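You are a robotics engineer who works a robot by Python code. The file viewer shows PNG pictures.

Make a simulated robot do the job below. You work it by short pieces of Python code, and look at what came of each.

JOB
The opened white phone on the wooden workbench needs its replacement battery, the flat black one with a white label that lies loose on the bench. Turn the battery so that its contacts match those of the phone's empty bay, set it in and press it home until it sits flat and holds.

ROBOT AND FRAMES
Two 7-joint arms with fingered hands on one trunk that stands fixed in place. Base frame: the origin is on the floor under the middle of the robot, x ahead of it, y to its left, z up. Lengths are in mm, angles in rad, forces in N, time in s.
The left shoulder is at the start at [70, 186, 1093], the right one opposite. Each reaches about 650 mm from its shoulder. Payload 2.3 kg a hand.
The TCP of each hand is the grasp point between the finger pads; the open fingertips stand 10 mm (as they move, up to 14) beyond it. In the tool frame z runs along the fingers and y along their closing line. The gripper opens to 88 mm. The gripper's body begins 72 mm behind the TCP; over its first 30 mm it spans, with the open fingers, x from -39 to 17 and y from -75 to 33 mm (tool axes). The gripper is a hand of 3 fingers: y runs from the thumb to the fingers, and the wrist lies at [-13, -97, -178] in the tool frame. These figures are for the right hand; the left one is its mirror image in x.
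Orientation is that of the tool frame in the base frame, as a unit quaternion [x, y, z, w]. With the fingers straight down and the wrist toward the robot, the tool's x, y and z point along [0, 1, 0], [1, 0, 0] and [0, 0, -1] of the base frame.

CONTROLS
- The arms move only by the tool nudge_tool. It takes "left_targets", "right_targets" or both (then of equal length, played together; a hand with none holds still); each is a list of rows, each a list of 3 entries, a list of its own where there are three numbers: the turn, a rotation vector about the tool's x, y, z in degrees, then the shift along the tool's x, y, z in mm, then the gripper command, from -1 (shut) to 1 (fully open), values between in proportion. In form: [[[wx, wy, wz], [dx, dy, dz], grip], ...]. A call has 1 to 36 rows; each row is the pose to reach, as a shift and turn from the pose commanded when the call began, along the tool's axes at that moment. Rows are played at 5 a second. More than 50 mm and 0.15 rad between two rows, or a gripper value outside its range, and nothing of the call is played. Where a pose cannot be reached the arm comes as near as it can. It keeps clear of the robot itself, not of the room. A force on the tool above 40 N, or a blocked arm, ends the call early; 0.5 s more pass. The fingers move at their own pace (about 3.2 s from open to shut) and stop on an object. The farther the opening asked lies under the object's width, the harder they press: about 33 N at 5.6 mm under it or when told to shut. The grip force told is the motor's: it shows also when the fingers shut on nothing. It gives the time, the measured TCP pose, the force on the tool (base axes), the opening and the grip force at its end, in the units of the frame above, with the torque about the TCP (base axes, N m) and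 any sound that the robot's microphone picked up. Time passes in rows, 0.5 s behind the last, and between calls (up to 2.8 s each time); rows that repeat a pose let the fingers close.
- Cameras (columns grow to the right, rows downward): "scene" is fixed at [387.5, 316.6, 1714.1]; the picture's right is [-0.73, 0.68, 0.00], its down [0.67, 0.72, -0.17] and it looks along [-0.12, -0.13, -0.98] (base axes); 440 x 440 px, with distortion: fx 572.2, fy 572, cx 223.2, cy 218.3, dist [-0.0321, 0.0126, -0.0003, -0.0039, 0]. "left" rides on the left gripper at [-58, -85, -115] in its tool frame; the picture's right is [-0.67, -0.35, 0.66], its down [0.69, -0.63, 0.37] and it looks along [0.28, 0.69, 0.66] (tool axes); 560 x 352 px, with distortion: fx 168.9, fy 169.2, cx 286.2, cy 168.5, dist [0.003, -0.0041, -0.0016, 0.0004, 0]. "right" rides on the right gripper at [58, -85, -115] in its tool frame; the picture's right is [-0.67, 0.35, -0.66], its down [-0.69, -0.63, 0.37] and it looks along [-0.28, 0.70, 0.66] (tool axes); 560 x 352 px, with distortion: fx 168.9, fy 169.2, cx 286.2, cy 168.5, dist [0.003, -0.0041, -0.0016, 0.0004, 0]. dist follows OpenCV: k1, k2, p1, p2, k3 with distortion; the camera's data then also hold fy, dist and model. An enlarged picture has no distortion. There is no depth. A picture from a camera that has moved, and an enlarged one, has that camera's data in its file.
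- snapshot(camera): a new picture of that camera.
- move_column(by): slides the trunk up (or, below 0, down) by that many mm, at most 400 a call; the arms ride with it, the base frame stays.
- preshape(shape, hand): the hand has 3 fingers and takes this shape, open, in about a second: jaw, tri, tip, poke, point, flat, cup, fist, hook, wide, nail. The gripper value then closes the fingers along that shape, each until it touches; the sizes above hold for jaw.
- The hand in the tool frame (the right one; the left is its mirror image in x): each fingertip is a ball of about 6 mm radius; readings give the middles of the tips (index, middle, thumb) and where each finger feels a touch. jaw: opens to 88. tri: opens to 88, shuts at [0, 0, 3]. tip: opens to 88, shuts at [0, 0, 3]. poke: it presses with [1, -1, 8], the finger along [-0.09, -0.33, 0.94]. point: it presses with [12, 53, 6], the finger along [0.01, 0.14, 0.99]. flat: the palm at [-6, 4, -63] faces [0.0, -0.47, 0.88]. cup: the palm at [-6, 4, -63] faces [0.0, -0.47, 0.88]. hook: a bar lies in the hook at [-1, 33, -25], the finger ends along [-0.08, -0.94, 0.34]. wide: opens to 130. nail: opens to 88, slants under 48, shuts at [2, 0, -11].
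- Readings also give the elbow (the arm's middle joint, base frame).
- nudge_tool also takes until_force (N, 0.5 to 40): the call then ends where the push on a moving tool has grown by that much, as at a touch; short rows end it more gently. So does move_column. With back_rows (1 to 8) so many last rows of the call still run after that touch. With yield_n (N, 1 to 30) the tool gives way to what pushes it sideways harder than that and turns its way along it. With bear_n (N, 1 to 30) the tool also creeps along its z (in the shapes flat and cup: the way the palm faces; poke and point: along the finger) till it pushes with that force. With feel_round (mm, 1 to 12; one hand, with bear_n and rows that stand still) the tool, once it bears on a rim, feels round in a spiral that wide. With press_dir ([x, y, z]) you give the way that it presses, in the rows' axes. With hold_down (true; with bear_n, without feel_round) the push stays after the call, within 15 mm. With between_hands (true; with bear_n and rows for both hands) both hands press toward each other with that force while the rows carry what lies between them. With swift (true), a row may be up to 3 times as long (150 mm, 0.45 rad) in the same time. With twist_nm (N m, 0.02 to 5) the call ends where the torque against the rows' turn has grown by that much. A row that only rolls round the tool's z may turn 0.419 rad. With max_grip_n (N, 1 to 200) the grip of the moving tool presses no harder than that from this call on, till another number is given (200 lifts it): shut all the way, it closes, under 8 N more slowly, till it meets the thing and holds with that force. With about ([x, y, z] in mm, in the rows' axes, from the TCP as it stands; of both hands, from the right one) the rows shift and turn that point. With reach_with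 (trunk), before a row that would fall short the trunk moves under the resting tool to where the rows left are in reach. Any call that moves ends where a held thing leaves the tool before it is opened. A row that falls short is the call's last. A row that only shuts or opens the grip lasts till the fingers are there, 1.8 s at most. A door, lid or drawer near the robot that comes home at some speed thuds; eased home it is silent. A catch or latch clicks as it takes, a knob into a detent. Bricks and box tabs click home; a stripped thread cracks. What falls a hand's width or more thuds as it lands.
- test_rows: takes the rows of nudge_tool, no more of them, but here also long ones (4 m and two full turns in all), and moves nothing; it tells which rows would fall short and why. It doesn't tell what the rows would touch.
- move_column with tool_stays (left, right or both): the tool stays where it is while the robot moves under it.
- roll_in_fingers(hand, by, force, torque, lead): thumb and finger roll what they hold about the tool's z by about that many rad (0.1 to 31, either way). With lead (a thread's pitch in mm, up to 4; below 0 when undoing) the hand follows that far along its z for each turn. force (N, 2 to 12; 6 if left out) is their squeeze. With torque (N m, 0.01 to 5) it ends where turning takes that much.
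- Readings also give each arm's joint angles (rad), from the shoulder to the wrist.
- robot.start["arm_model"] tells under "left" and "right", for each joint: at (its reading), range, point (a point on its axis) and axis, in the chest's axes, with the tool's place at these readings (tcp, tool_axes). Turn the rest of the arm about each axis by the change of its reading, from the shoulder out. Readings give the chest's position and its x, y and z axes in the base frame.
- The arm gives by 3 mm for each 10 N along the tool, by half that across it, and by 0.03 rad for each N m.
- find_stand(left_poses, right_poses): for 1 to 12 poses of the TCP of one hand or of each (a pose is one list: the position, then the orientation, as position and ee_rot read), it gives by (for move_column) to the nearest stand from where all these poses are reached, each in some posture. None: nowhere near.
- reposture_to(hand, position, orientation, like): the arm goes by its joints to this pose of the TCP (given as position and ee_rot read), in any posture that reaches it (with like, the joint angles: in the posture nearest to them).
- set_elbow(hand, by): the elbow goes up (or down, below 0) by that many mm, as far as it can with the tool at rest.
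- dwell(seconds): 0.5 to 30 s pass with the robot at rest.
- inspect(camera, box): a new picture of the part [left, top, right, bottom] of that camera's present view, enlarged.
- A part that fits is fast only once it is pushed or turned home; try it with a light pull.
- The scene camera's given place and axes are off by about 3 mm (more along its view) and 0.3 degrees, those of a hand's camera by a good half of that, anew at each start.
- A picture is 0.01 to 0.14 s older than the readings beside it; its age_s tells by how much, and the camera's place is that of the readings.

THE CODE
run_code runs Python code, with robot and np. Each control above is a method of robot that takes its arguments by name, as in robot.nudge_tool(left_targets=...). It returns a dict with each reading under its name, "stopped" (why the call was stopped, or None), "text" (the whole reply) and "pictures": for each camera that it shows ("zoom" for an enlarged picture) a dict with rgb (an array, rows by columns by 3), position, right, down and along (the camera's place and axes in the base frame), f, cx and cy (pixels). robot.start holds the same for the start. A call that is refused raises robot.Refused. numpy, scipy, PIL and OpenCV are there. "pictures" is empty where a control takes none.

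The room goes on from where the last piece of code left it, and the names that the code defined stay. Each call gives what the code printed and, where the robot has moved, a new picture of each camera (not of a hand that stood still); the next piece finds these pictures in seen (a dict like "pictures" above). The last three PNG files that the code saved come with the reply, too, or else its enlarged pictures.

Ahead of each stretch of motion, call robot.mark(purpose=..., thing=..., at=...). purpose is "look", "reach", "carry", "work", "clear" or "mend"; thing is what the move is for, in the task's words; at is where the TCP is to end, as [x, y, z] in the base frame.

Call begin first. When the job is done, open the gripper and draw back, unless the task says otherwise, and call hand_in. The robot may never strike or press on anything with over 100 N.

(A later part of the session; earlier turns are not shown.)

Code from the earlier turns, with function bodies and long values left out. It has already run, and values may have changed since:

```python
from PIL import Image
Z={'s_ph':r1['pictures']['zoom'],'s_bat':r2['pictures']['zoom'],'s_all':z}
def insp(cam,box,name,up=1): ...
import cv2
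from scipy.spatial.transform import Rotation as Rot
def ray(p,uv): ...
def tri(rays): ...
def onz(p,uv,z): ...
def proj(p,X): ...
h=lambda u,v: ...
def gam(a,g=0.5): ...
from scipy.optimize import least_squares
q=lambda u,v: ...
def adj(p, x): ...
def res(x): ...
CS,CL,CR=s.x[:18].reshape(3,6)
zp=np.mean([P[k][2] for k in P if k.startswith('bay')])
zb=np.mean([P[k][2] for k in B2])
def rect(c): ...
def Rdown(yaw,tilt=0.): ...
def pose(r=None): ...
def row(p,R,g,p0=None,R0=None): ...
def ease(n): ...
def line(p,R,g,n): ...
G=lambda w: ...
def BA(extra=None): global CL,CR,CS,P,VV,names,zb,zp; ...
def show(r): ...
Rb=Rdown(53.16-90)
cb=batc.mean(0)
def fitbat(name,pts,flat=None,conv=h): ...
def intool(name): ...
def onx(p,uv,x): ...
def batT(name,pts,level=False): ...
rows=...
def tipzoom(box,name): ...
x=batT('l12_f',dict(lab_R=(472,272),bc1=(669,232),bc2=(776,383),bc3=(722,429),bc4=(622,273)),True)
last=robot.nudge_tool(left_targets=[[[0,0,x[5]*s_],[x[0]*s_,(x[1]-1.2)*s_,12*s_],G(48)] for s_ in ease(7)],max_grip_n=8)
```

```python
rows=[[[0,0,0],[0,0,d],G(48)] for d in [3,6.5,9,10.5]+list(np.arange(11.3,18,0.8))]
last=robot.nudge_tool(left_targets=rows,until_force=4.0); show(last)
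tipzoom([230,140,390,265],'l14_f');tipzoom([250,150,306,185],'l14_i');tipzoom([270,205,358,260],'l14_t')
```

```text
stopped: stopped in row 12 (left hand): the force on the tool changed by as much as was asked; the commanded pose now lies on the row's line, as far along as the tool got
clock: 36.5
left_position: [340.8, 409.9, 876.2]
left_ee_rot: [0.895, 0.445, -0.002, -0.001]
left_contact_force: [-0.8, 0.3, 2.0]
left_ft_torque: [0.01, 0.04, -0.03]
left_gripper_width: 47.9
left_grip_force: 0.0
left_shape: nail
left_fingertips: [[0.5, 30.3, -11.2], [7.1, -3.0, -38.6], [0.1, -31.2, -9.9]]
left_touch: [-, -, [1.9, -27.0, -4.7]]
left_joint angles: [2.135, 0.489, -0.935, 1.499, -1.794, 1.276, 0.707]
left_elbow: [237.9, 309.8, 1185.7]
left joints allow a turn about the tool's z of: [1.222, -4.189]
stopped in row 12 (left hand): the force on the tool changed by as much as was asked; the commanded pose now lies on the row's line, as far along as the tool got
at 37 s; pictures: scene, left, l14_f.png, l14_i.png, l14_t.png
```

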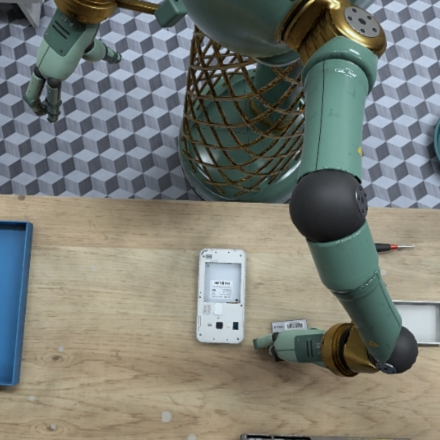

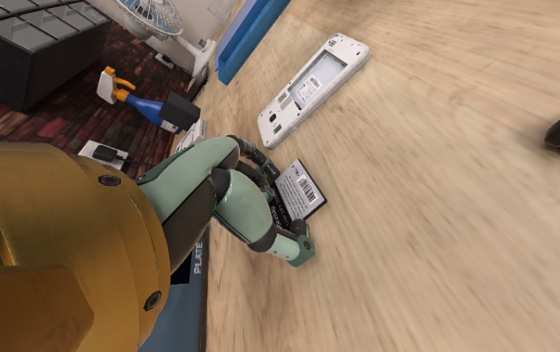

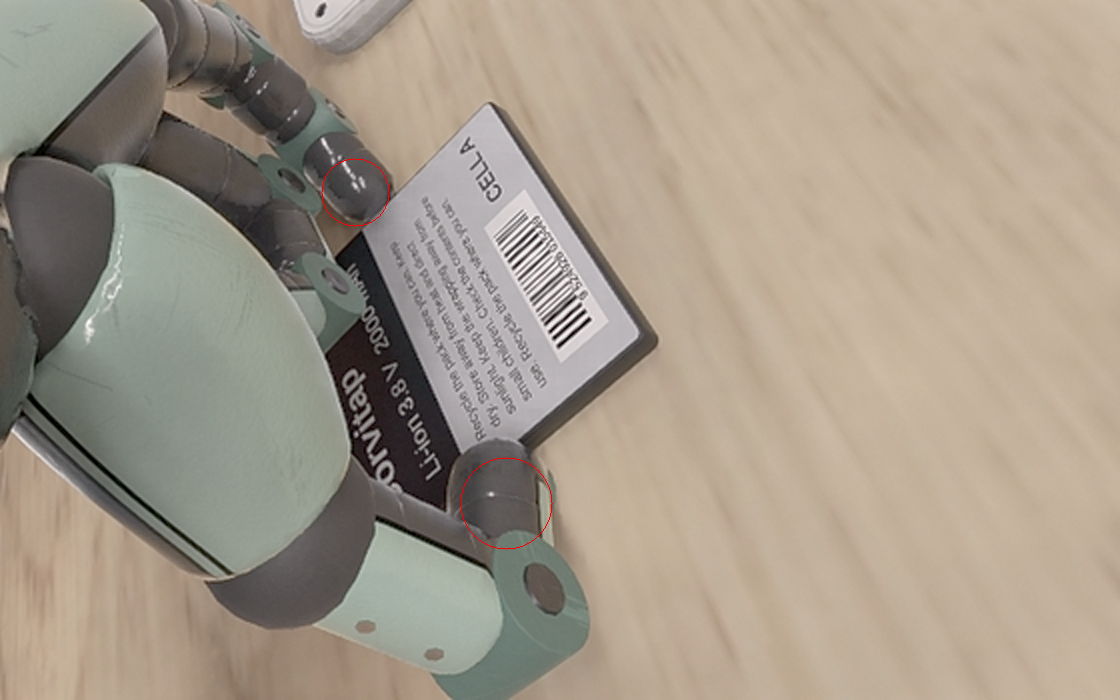

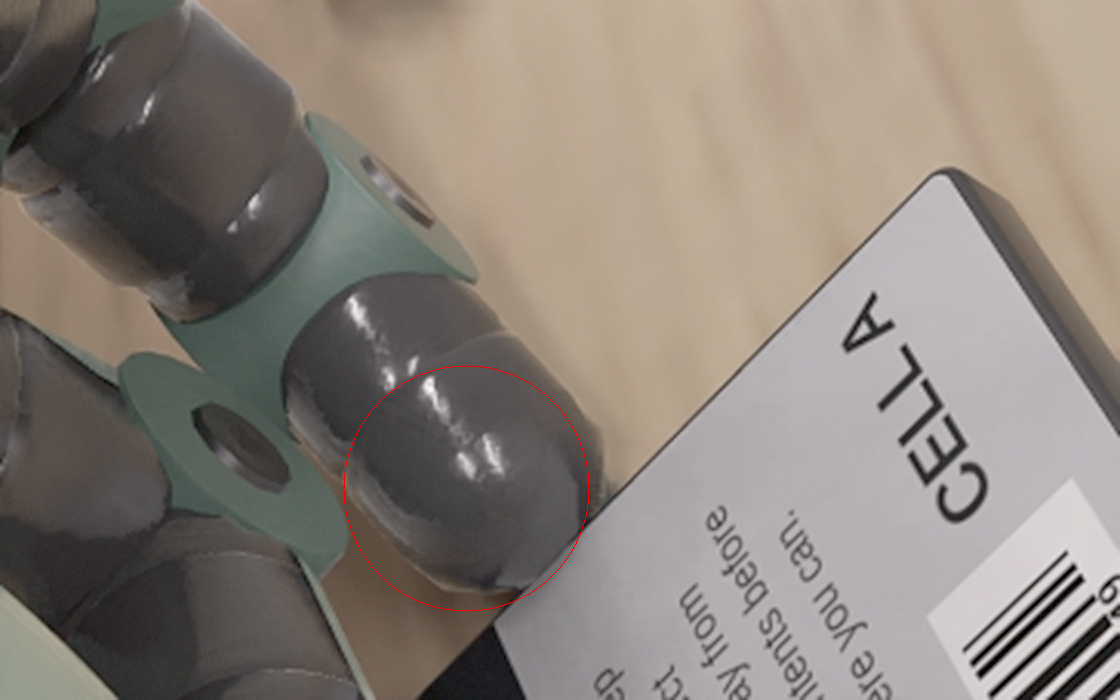

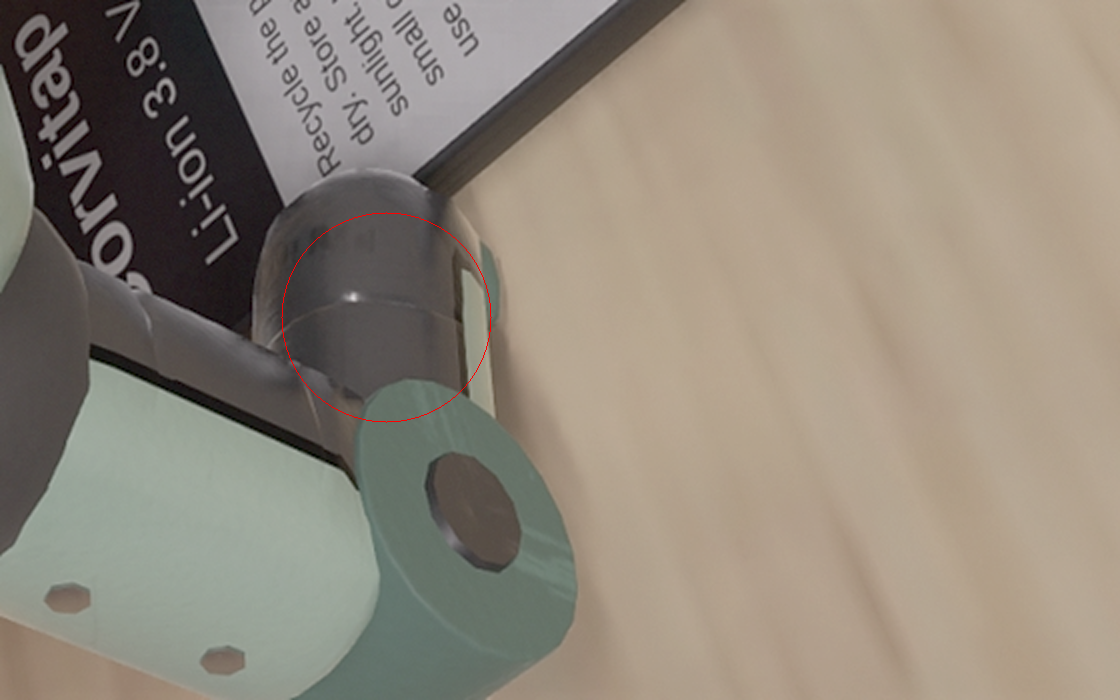

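```python
batT('l14_f',dict(lab_R=(361,230),bc1=(520,190),bc2=(608,321),bc3=(562,362),bc4=(483,225)))
last=robot.nudge_tool(left_targets=[[[0,0,0],[0,0,0],G(34)]]*6,max_grip_n=5,bear_n=3); show(last)
tipzoom([230,140,390,265],'l15_f');tipzoom([250,150,306,185],'l15_i');tipzoom([270,205,358,260],'l15_t')
```

```text
battery in tool [ 1.06  3.07 -4.84 -3.19 -2.35  0.64] rms 0.5418878285007526
stopped: None
clock: 38.7
left_position: [342.1, 409.9, 876.1]
left_ee_rot: [0.895, 0.445, -0.001, -0.001]
left_contact_force: [0.4, -1.0, 3.7]
left_mean force: [-0.22, -0.12, 3.63]
left_ft_torque: [0.0, -0.02, 0.04]
left_gripper_width: 44.6
left_grip_force: 4.9
left_shape: nail
left_fingertips: [[0.2, 29.3, -11.2], [6.7, -1.8, -47.4], [0.7, -29.9, -10.2]]
left_touch: [[1.5, 26.6, -8.1], -, [-0.3, -25.5, -6.5]]
left_joint angles: [2.133, 0.494, -0.935, 1.491, -1.794, 1.279, 0.712]
left_elbow: [238.1, 311.8, 1185.5]
left joints allow a turn about the tool's z of: [1.222, -4.189]
at 39 s; pictures: scene, left, l15_f.png, l15_i.png, l15_t.png
```

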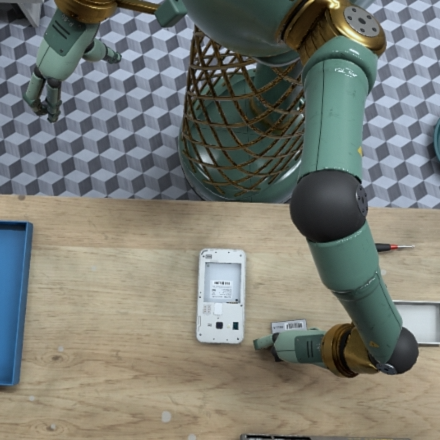

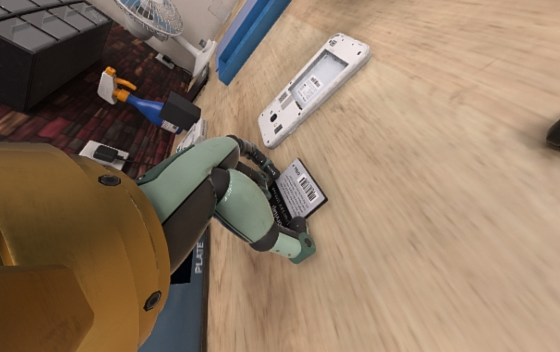

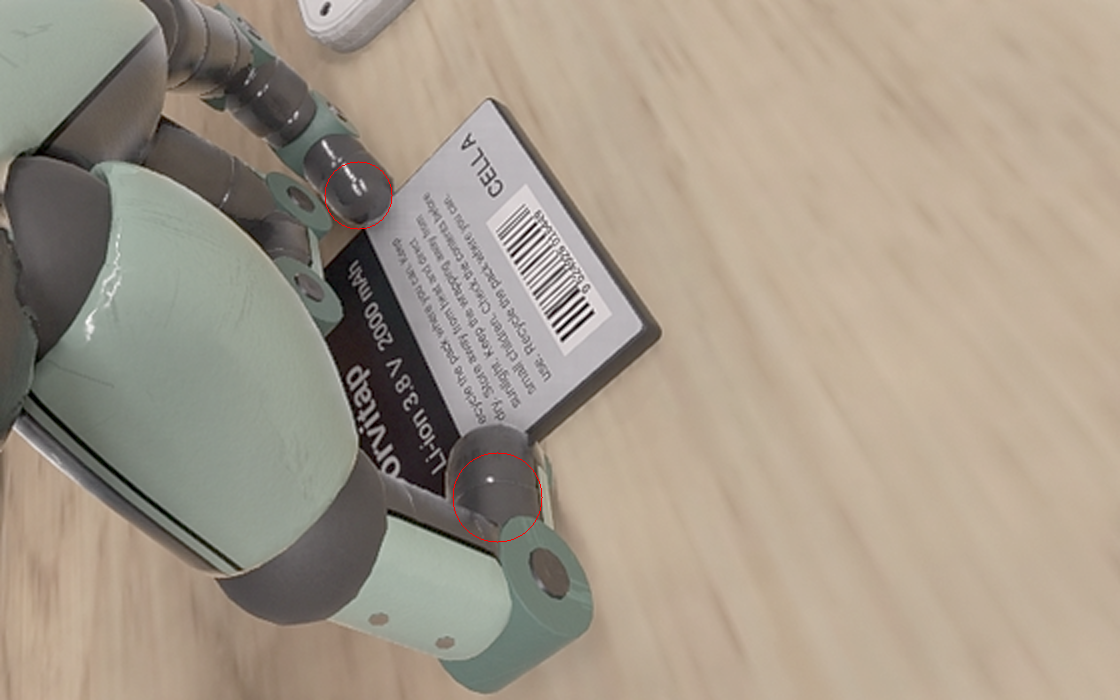

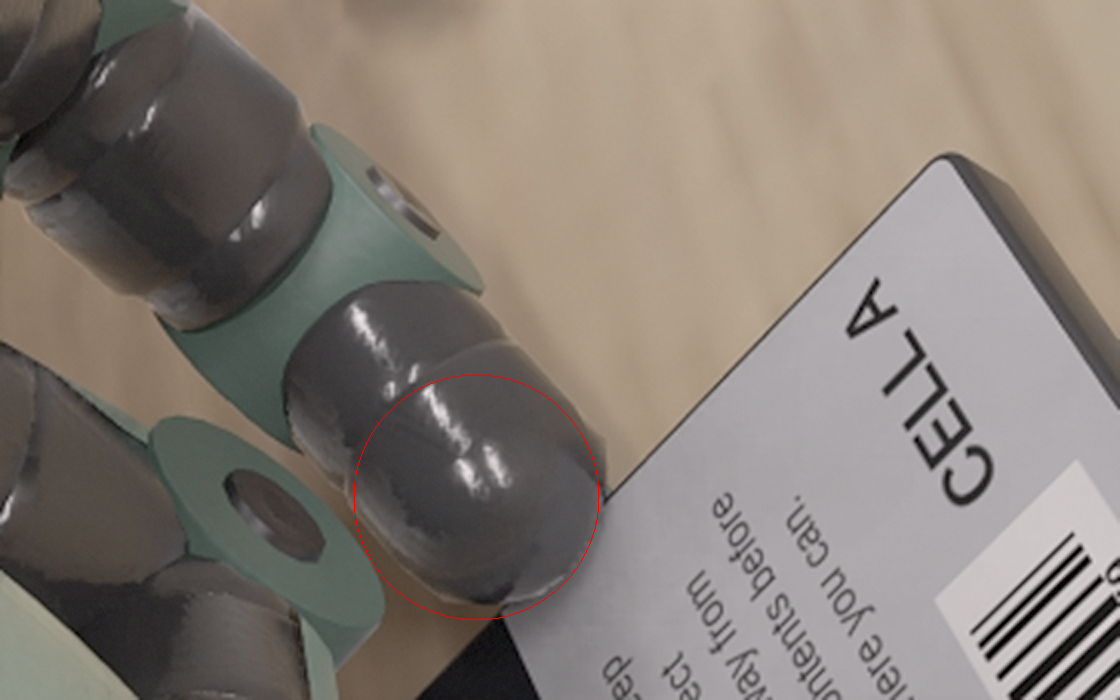

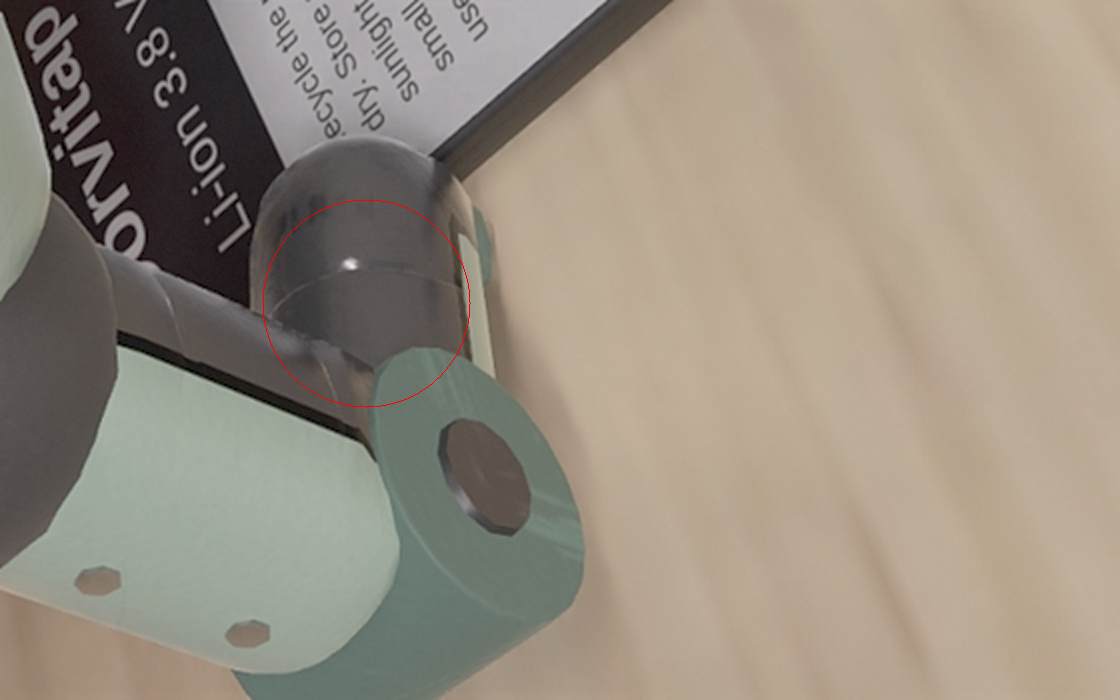

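```python
robot.mark(purpose='carry',thing='replacement battery',at=[341,410,888])
last=robot.nudge_tool(left_targets=[[[0,0,0],[0,0,-d],G(34)] for d in (.7,1.4,2.1,2.8,3.6,4.6,6.5,9,12)]); show(last)
tipzoom([230,140,390,265],'l16_f');tipzoom([250,150,306,185],'l16_i');tipzoom([270,205,358,260],'l16_t')
```

```text
stopped: None
clock: 40.7
left_position: [341.2, 410.1, 889.0]
left_ee_rot: [0.895, 0.445, -0.002, -0.001]
left_contact_force: [0.0, 0.7, -0.6]
left_ft_torque: [0.01, -0.02, 0.0]
left_gripper_width: 44.5
left_grip_force: 4.7
left_shape: nail
left_fingertips: [[-0.6, 29.1, -9.9], [6.7, -1.8, -47.4], [-0.8, -27.0, -11.4]]
left_touch: [[3.3, 26.6, -5.4], -, [2.2, -23.7, -3.8]]
left_joint angles: [2.168, 0.469, -0.967, 1.511, -1.808, 1.299, 0.726]
left_elbow: [238.1, 308.3, 1191.7]
left joints allow a turn about the tool's z of: [1.222, -4.189]
at 41 s; pictures: scene, left, l16_f.png, l16_i.png, l16_t.png
```

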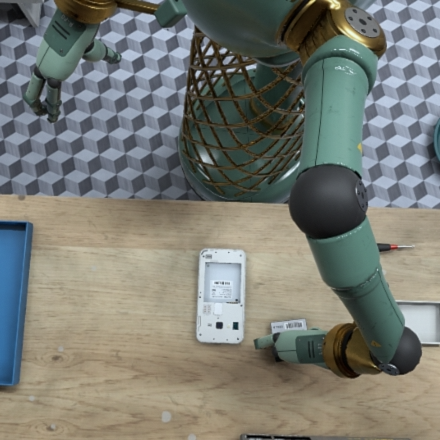

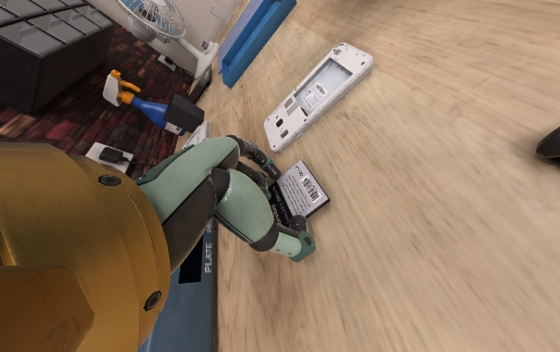

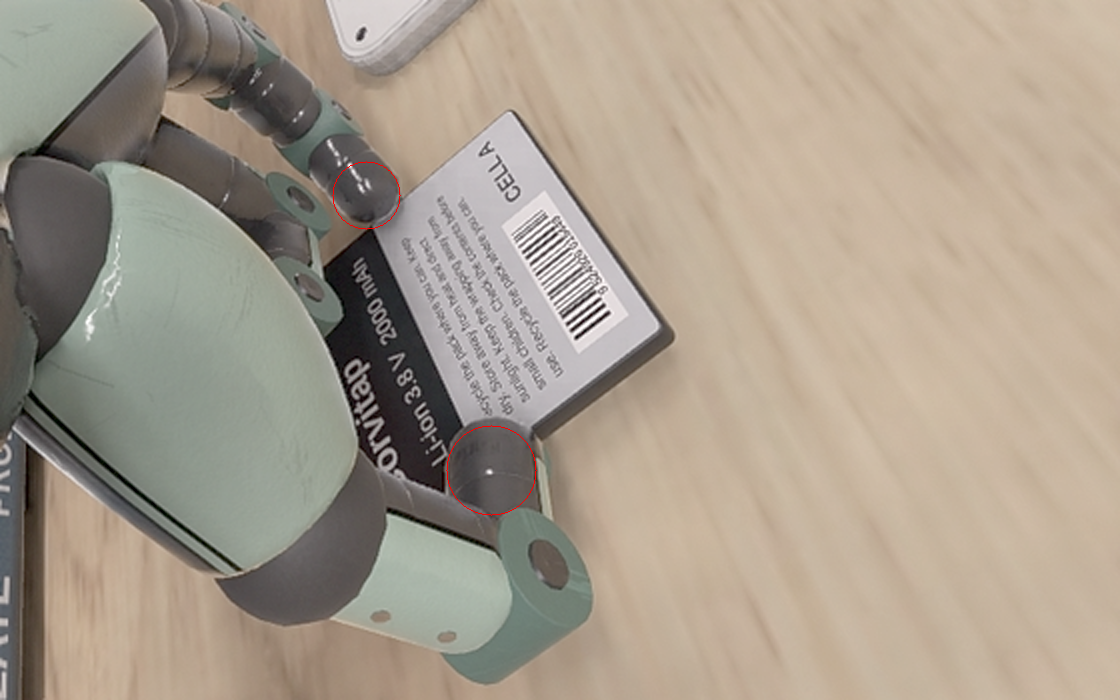

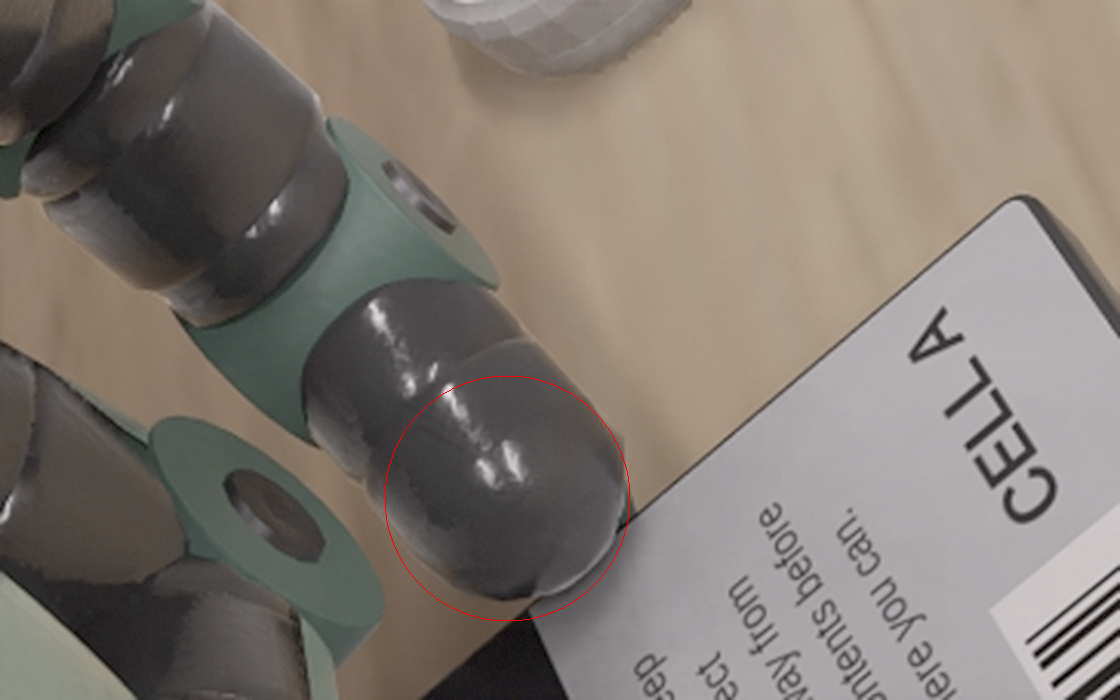

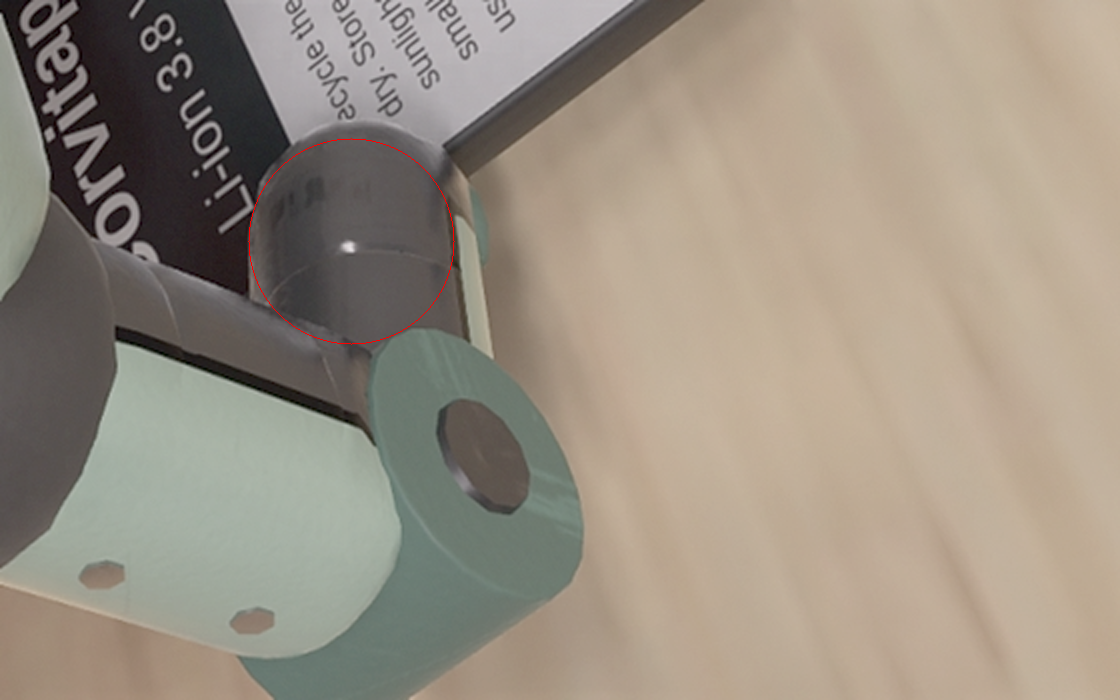

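```python
from scipy.ndimage import map_coordinates,gaussian_filter
def projN(p,X):
    X=X-p['position']; d=X@p['along']; return np.c_[p['cx']+p['f']*(X@p['right'])/d,p['cy']+p['f']*(X@p['down'])/d]
def samp(g,uv): return map_coordinates(g,[uv[:,1],uv[:,0]],order=1,mode='nearest')
gray=lambda p:p['rgb'].astype(float).mean(2)
gx,gy=np.meshgrid(np.arange(-27.6,16,.15),np.arange(-25.2,25.2,.15),indexing='ij')
GP=np.c_[gx.ravel(),gy.ravel(),0*gx.ravel()]
TB=samp(gray(Z['s_bat2']),projN(adj(Z['s_bat2'],CS),cb+Rb.apply(GP))).reshape(gx.shape)
MB=~((gx>-7)&(gy<-15))&~((abs(gx)<6)&(gy>22))&~((gx>9)&(gy>20))
def batfit(name,x0):
    pl=intool(name); g=gray(Z[name]); x=np.array(x0,float)
    for sg in (5,2.5,1.3):
        def hp(a): return gaussian_filter(a*MB,sg)/np.maximum(gaussian_filter(MB*1.,sg),1e-3)
        T=hp(TB)[MB]; T=(T-T.mean())/T.std()
        def f(x):
            I=hp(samp(g,projN(pl,x[:3]+Rot.from_rotvec(np.radians(x[3:])).apply(GP))).reshape(gx.shape))[MB]
            return ((I-I.mean())/I.std()-T)[::3]
        s=least_squares(lambda d:f(x+d-10),np.full(6,10.),diff_step=2e-3,loss='soft_l1',f_scale=.3,max_nfev=25); x=x+s.x-10
    print(name,'battery in tool',x,'rms',np.sqrt(np.mean(s.fun**2))); return x
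x=batT('l16_f',dict(lab_R=(371,229),bc1=(539,191),bc2=(625,317),bc3=(578,353),bc4=(501,222)))
x16=batfit('l16_f',x)
batfit('l15_f',[0,2,-6,0,0,0]);batfit('l14_f',[0,2,-6,0,0,0]);batfit('l12_f',[0,1.4,18.9,0,0,0]);batfit('l3_bat',[9.3,0,6.6,0,0,0]);
```

```text
battery in tool [ 0.11  4.37 -2.29 -1.64  4.07 -0.24] rms 0.9670618351573236
l16_f battery in tool [-1.03  2.75 -5.    0.63  7.01 -0.13] rms 0.26488578041097893
l15_f battery in tool [-0.56  1.81 -6.95 -1.1  -1.14  0.36] rms 0.2868842026268834
l14_f battery in tool [ 0.07  1.27 -7.41 -0.8  -0.66  0.8 ] rms 0.3277970014966083
l12_f battery in tool [-0.02  1.22 18.56 -0.37 -0.14  0.4 ] rms 0.290118796286158
l3_bat battery in tool [ 9.29  0.1   6.52 -0.31 -0.14  0.04] rms 0.4992427392869915
at 41 s; pictures: none, as the robot has not moved
```

```python
bayc=np.array([onz(adj(Z['s_bay2'],CS),q(*u),zp) for u in [(158,87),(956,113),(929,997),(123,968)]]);rect(bayc)
cp=bayc.mean(0); Rp=Rdown(45.13-90)
Rt=Rdown(45.13-90,-11.5)
pt=cp+[0,0,15]-Rt.apply([-1,1.6,-6]); print(pt)
p0,R0=pose(); rv=(R0.inv()*Rt).as_rotvec(); n=14; rows=[]
for i,s_ in enumerate(ease(n)):
    t=(i+1)/n; p=p0+(pt-p0)*s_
    p[2]=np.interp(t,[0,.07,.15,.25,.4,.7,.85,1],[p0[2],p0[2]+2.5,p0[2]+7,p0[2]+13,906,904,900,pt[2]])
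    rows.append(row(p,R0*Rot.from_rotvec(rv*s_),G(34)))
robot.mark(purpose='carry',thing='replacement battery',at=pt.tolist())
last=robot.nudge_tool(left_targets=rows); show(last)
tipzoom([230,140,390,265],'l17_f');insp('left',[262,148,390,228],'l17_b',2);insp('scene',[184,240,264,320],'s17',2);
```

```text
centre [357.4  283.41 887.93] L 57.776411172613614 W 52.749675435211365 ang 45.10631851845794 45.16553607888588
[356.11 284.38 896.85]
stopped: stopped in row 4 (left hand): the held thing left the tool; the commanded pose is now the measured one
clock: 41.8
left_position: [343.0, 390.8, 900.7]
left_ee_rot: [0.9, 0.435, -0.018, 0.004]
left_contact_force: [-0.2, 0.8, 0.2]
left_ft_torque: [-0.02, 0.01, -0.01]
left_gripper_width: 35.5
left_grip_force: 0.1
left_shape: nail
left_fingertips: [[-0.6, 22.5, -11.3], [6.3, -3.0, -40.0], [0.2, -24.2, -12.2]]
left_joint angles: [2.201, 0.394, -0.976, 1.566, -1.831, 1.321, 0.761]
left_elbow: [241.1, 290.3, 1203.4]
left joints allow a turn about the tool's z of: [1.396, -4.363]
stopped in row 4 (left hand): the held thing left the tool; the commanded pose is now the measured one
l17_b (350, 560, 3) {'position': array([ 243.3,  401.3, 1019.6]), 'right': array([-0.71, -0.32, -0.63]), 'down': array([-0.08,  0.92, -0.38]), 'along': array([ 0.7 , -0.22, -0.68]), 'f': 738.8, 'cx': 105.9, 'cy': 89.3, 'age_s': 0.12}
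s17 (440, 440, 3) {'position': array([ 387.5,  316.6, 1714.1]), 'right': array([-0.73,  0.68,  0.  ]), 'down': array([ 0.67,  0.72, -0.17]), 'along': array([-0.12, -0.13, -0.98]), 'f': 3139.5, 'cx': 215.0, 'cy': -119.3, 'age_s': 0.105}
at 42 s; pictures: scene, left, l17_f.png, l17_b.png, s17.png
```

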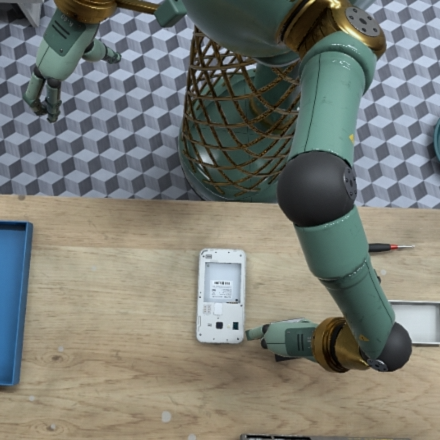

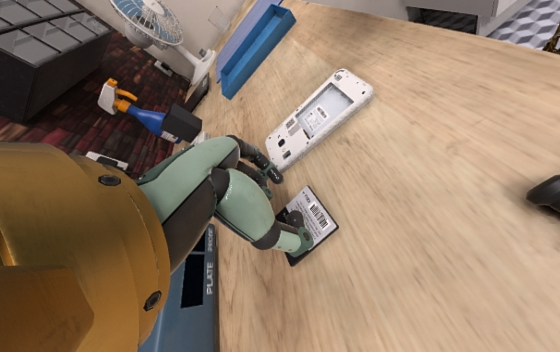

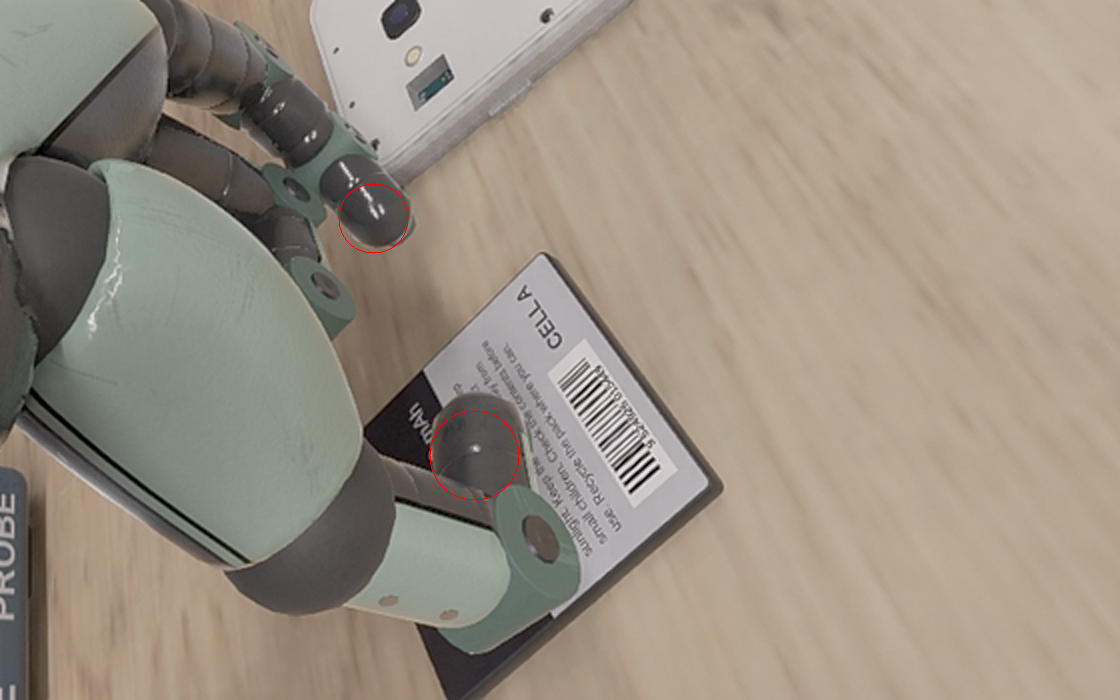

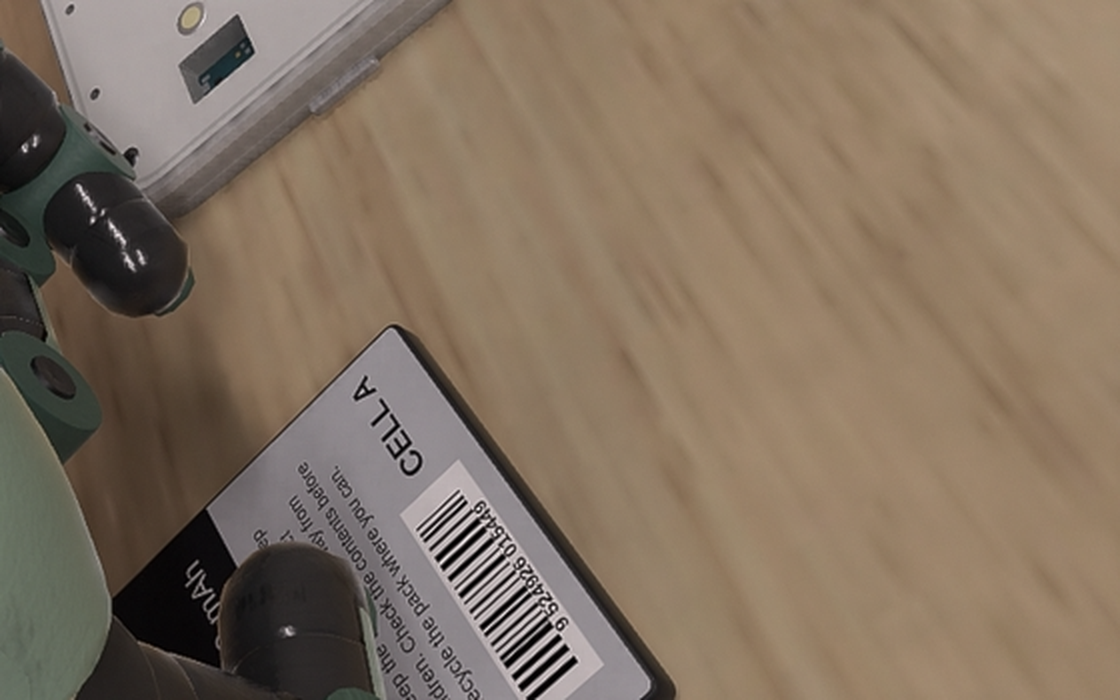

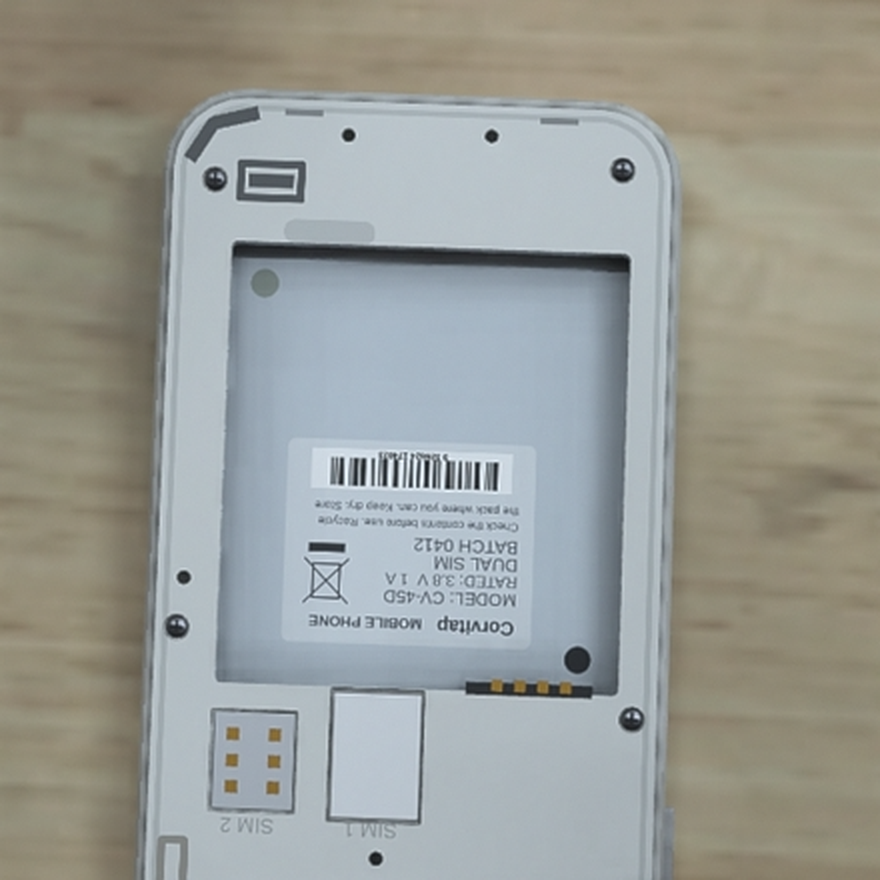

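```python
c,R=fitbat('l17_f',dict(lab_R=(424,370),bc1=(584,340),bc2=(677,472),bc3=(636,508),bc4=(548,373)),flat=zb)
S=seen['scene']; 
insp('scene',[180,170,400,390],'s18',2)
insp('scene',[255,305,329,379],'s18b',2)
insp('right',[0,130,200,255],'r18',2)
for u in [(60,197),(200,201),(300,204),(360,206)]: print(onz(adj(S,CS),u,880))
```

```text
battery [341.94 408.98 884.56] roll,pitch,yaw [ 0.    0.   55.13] rms 0.585706250022748 in tool [ 14.16 -12.    15.74] [-0.55  2.04 -3.54]
s18 (440, 440, 3) {'position': array([ 387.5,  316.6, 1714.1]), 'right': array([-0.73,  0.68,  0.  ]), 'down': array([ 0.67,  0.72, -0.17]), 'along': array([-0.12, -0.13, -0.98]), 'f': 1134.6, 'cx': 85.5, 'cy': 96.3, 'age_s': 0.105}
s18b (440, 440, 3) {'position': array([ 387.5,  316.6, 1714.1]), 'right': array([-0.73,  0.68,  0.  ]), 'down': array([ 0.67,  0.72, -0.17]), 'along': array([-0.12, -0.13, -0.98]), 'f': 3367.5, 'cx': -187.7, 'cy': -511.3, 'age_s': 0.105}
r18 (350, 560, 3) {'position': array([ 243.9,   77.2, 1216.3]), 'right': array([ 0.35, -0.67,  0.66]), 'down': array([-0.63, -0.69, -0.36]), 'along': array([ 0.69, -0.28, -0.66]), 'f': 445.1, 'cx': 786.8, 'cy': 106.0, 'age_s': 0.1}
[448.54  24.49 880.  ]
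[299.45 171.26 880.  ]
[193.03 276.26 880.  ]
[129.08 339.76 880.  ]
at 42 s; pictures: s18.png, s18b.png, r18.png
```

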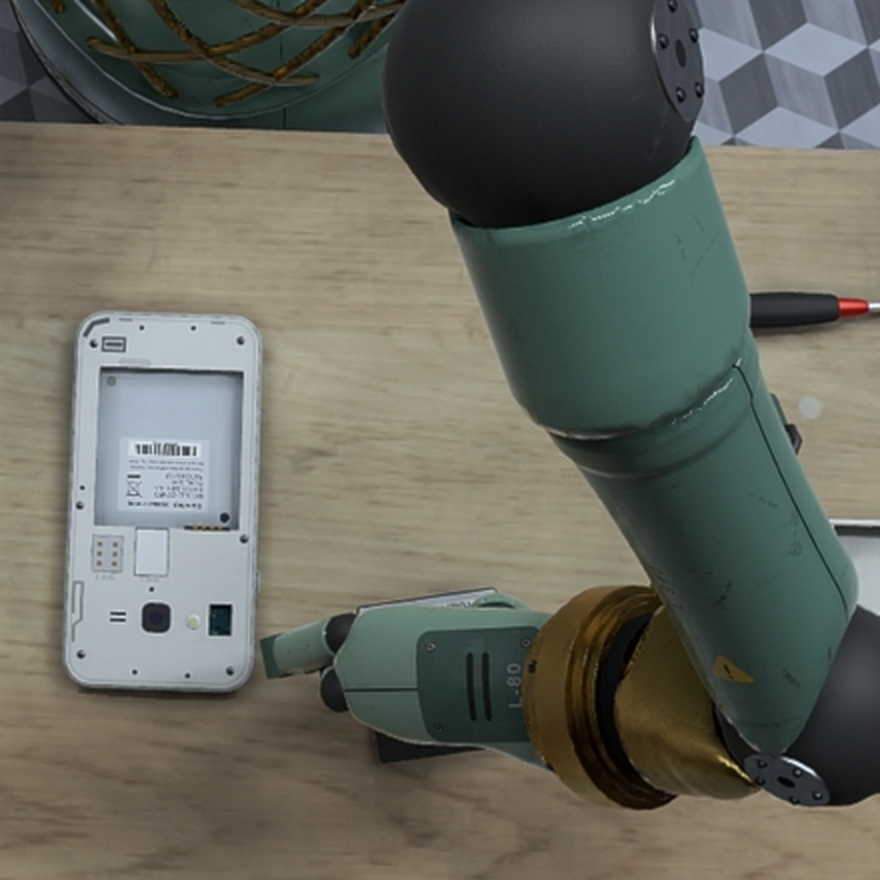

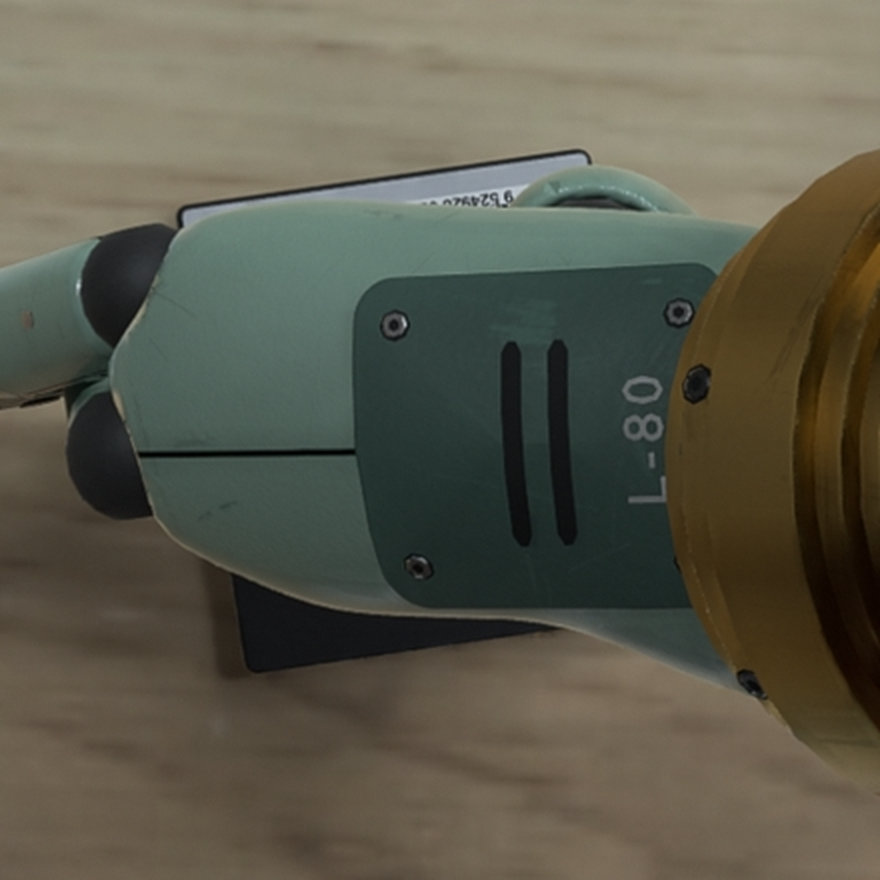

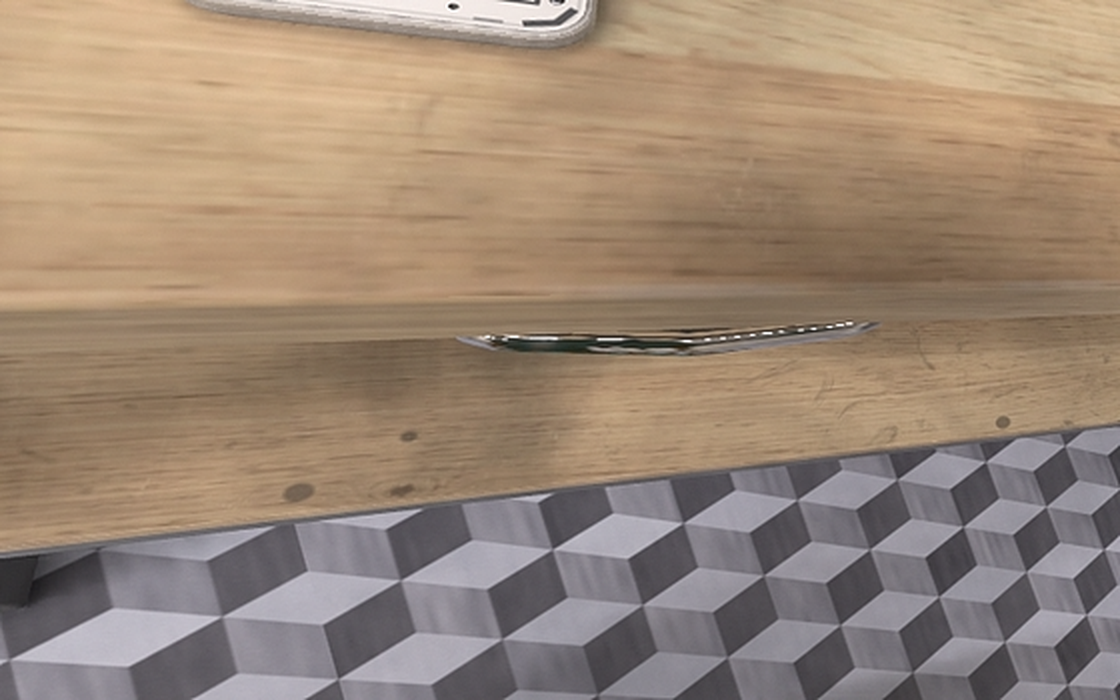

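```python
Rg=Rdown(55.1-90,-15); ub=np.array([np.cos(np.radians(55.1)),np.sin(np.radians(55.1)),0])
pg=np.array([341.9,409,887])-5.5*ub
robot.mark(purpose='mend',thing='replacement battery',at=[pg[0],pg[1],877.5])
last=robot.nudge_tool(left_targets=line(pg,Rg,G(48.5),6),max_grip_n=8); show(last)
tipzoom([230,140,390,265],'l19_f')
p0,R0=pose(); x19=batfit('l19_f',np.r_[R0.inv().apply(np.array([341.9,409,884])-p0),0,15,0])
print('level frame',Rot.from_rotvec([0,np.radians(-15),0]).apply(x19[:3]))
```

```text
stopped: None
clock: 43.3
left_position: [339.5, 404.0, 886.5]
left_ee_rot: [0.879, 0.46, -0.116, 0.058]
left_contact_force: [0.1, -0.5, -0.9]
left_ft_torque: [0.0, -0.03, 0.0]
left_gripper_width: 48.8
left_grip_force: 0.1
left_shape: nail
left_fingertips: [[0.0, 29.9, -9.7], [6.3, -3.0, -40.0], [0.1, -30.9, -10.9]]
left_joint angles: [2.033, 0.569, -0.927, 1.223, -1.901, 1.497, 1.061]
left_elbow: [237.6, 324.3, 1161.1]
left joints allow a turn about the tool's z of: [0.524, -1.92]
l19_f battery in tool [ 5.7  -0.13  2.75 -0.02 14.23  0.1 ] rms 0.2533444110860831
level frame [ 4.79 -0.13  4.14]
at 43 s; pictures: scene, left, l19_f.png
```

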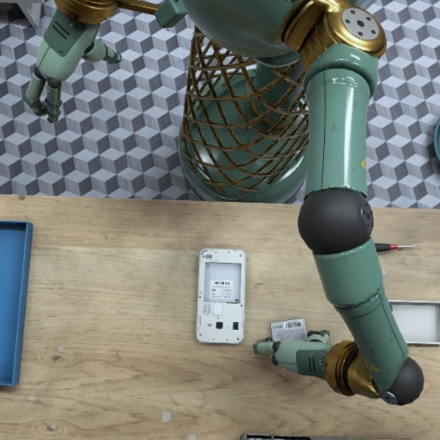

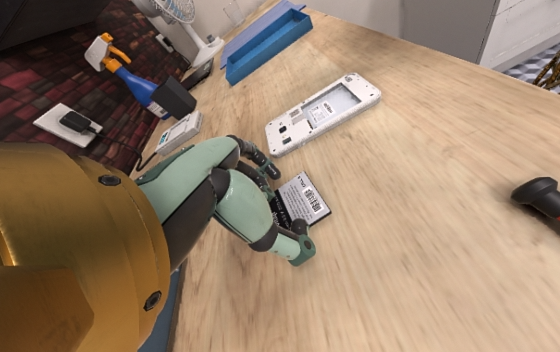

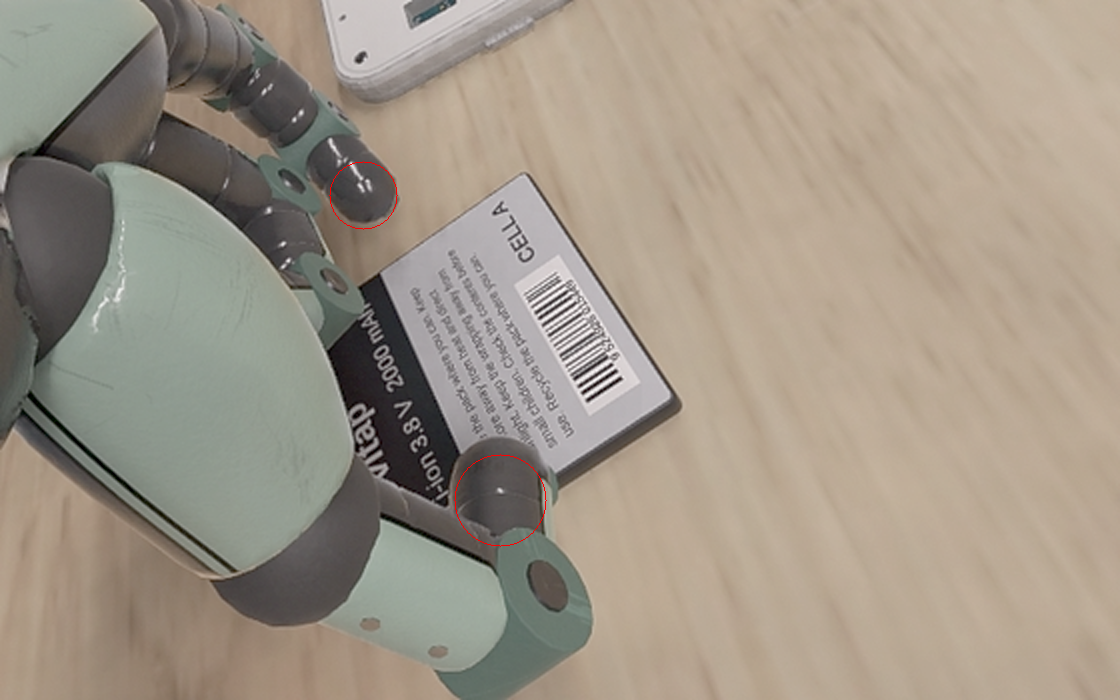

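```python
LV=Rot.from_rotvec([0,np.radians(-15),0])   # tool -> level frame
lv=lambda a,b,c:LV.inv().apply([a,b,c]).tolist()
rows=[[[0,0,0],lv(-.7*s_,-.9*s_,d),G(48.5)] for d,s_ in [(3,.5),(6,1),(8,1)]+[(d,1) for d in np.arange(8.9,15,0.8)]]
last=robot.nudge_tool(left_targets=rows,until_force=4.0); show(last)
assert last['stopped']
last=robot.nudge_tool(left_targets=[[[0,0,0],[0,0,0],G(38)]]*5,max_grip_n=4.5,bear_n=3,press_dir=lv(0,0,1)); show(last)
tipzoom([230,140,390,265],'l20_f');tipzoom([250,150,306,185],'l20_i');insp('left',[250,55,394,145],'l20_ph',2)
x20=batfit('l20_f',np.r_[lv(5.5,1,-6.5),0,14.3,0]); print(LV.apply(x20[:3]))
```

```text
stopped: stopped in row 8 (left hand): the force on the tool changed by as much as was asked; the commanded pose now lies on the row's line, as far along as the tool got
clock: 45.4
left_position: [338.2, 403.8, 876.9]
left_ee_rot: [0.879, 0.458, -0.116, 0.061]
left_contact_force: [0.9, 0.1, 1.6]
left_ft_torque: [0.05, 0.04, 0.0]
left_gripper_width: 48.5
left_grip_force: 0.1
left_shape: nail
left_fingertips: [[0.4, 29.7, -10.6], [6.3, -3.0, -40.0], [0.1, -30.9, -10.9]]
left_touch: [-, -, [1.7, -27.1, -4.4]]
left_joint angles: [1.997, 0.588, -0.899, 1.201, -1.89, 1.489, 1.054]
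left_elbow: [238.1, 328.7, 1156.3]
left joints allow a turn about the tool's z of: [0.524, -1.92]
stopped in row 8 (left hand): the force on the tool changed by as much as was asked; the commanded pose now lies on the row's line, as far along as the tool got
stopped: None
clock: 47.4
left_position: [337.0, 405.3, 878.3]
left_ee_rot: [0.879, 0.459, -0.114, 0.061]
left_contact_force: [1.0, 0.3, 2.6]
left_mean force: [0.17, 0.46, 3.72]
left_ft_torque: [0.02, 0.03, 0.03]
left_gripper_width: 43.5
left_grip_force: 4.5
left_shape: nail
left_fingertips: [[-1.3, 28.0, -10.8], [6.6, -2.9, -45.8], [-1.0, -29.2, -10.9]]
left_touch: [[2.1, 25.3, -6.2], -, [0.9, -23.9, -5.8]]
left_joint angles: [1.997, 0.59, -0.901, 1.199, -1.888, 1.491, 1.054]
left_elbow: [238.1, 328.7, 1156.3]
left joints allow a turn about the tool's z of: [0.524, -1.92]
l20_ph (350, 560, 3) {'position': array([ 252.4,  432.4, 1005. ]), 'right': array([-0.75, -0.47, -0.46]), 'down': array([-0.19,  0.82, -0.53]), 'along': array([ 0.63, -0.31, -0.71]), 'f': 658.0, 'cx': 140.8, 'cy': 440.1, 'age_s': 0.125}
l20_f battery in tool [ 3.3   2.   -6.51 -0.17 14.46  0.31] rms 0.40557318123335906
[ 4.87  2.   -5.44]
at 47 s; pictures: scene, left, l20_f.png, l20_i.png, l20_ph.png
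```

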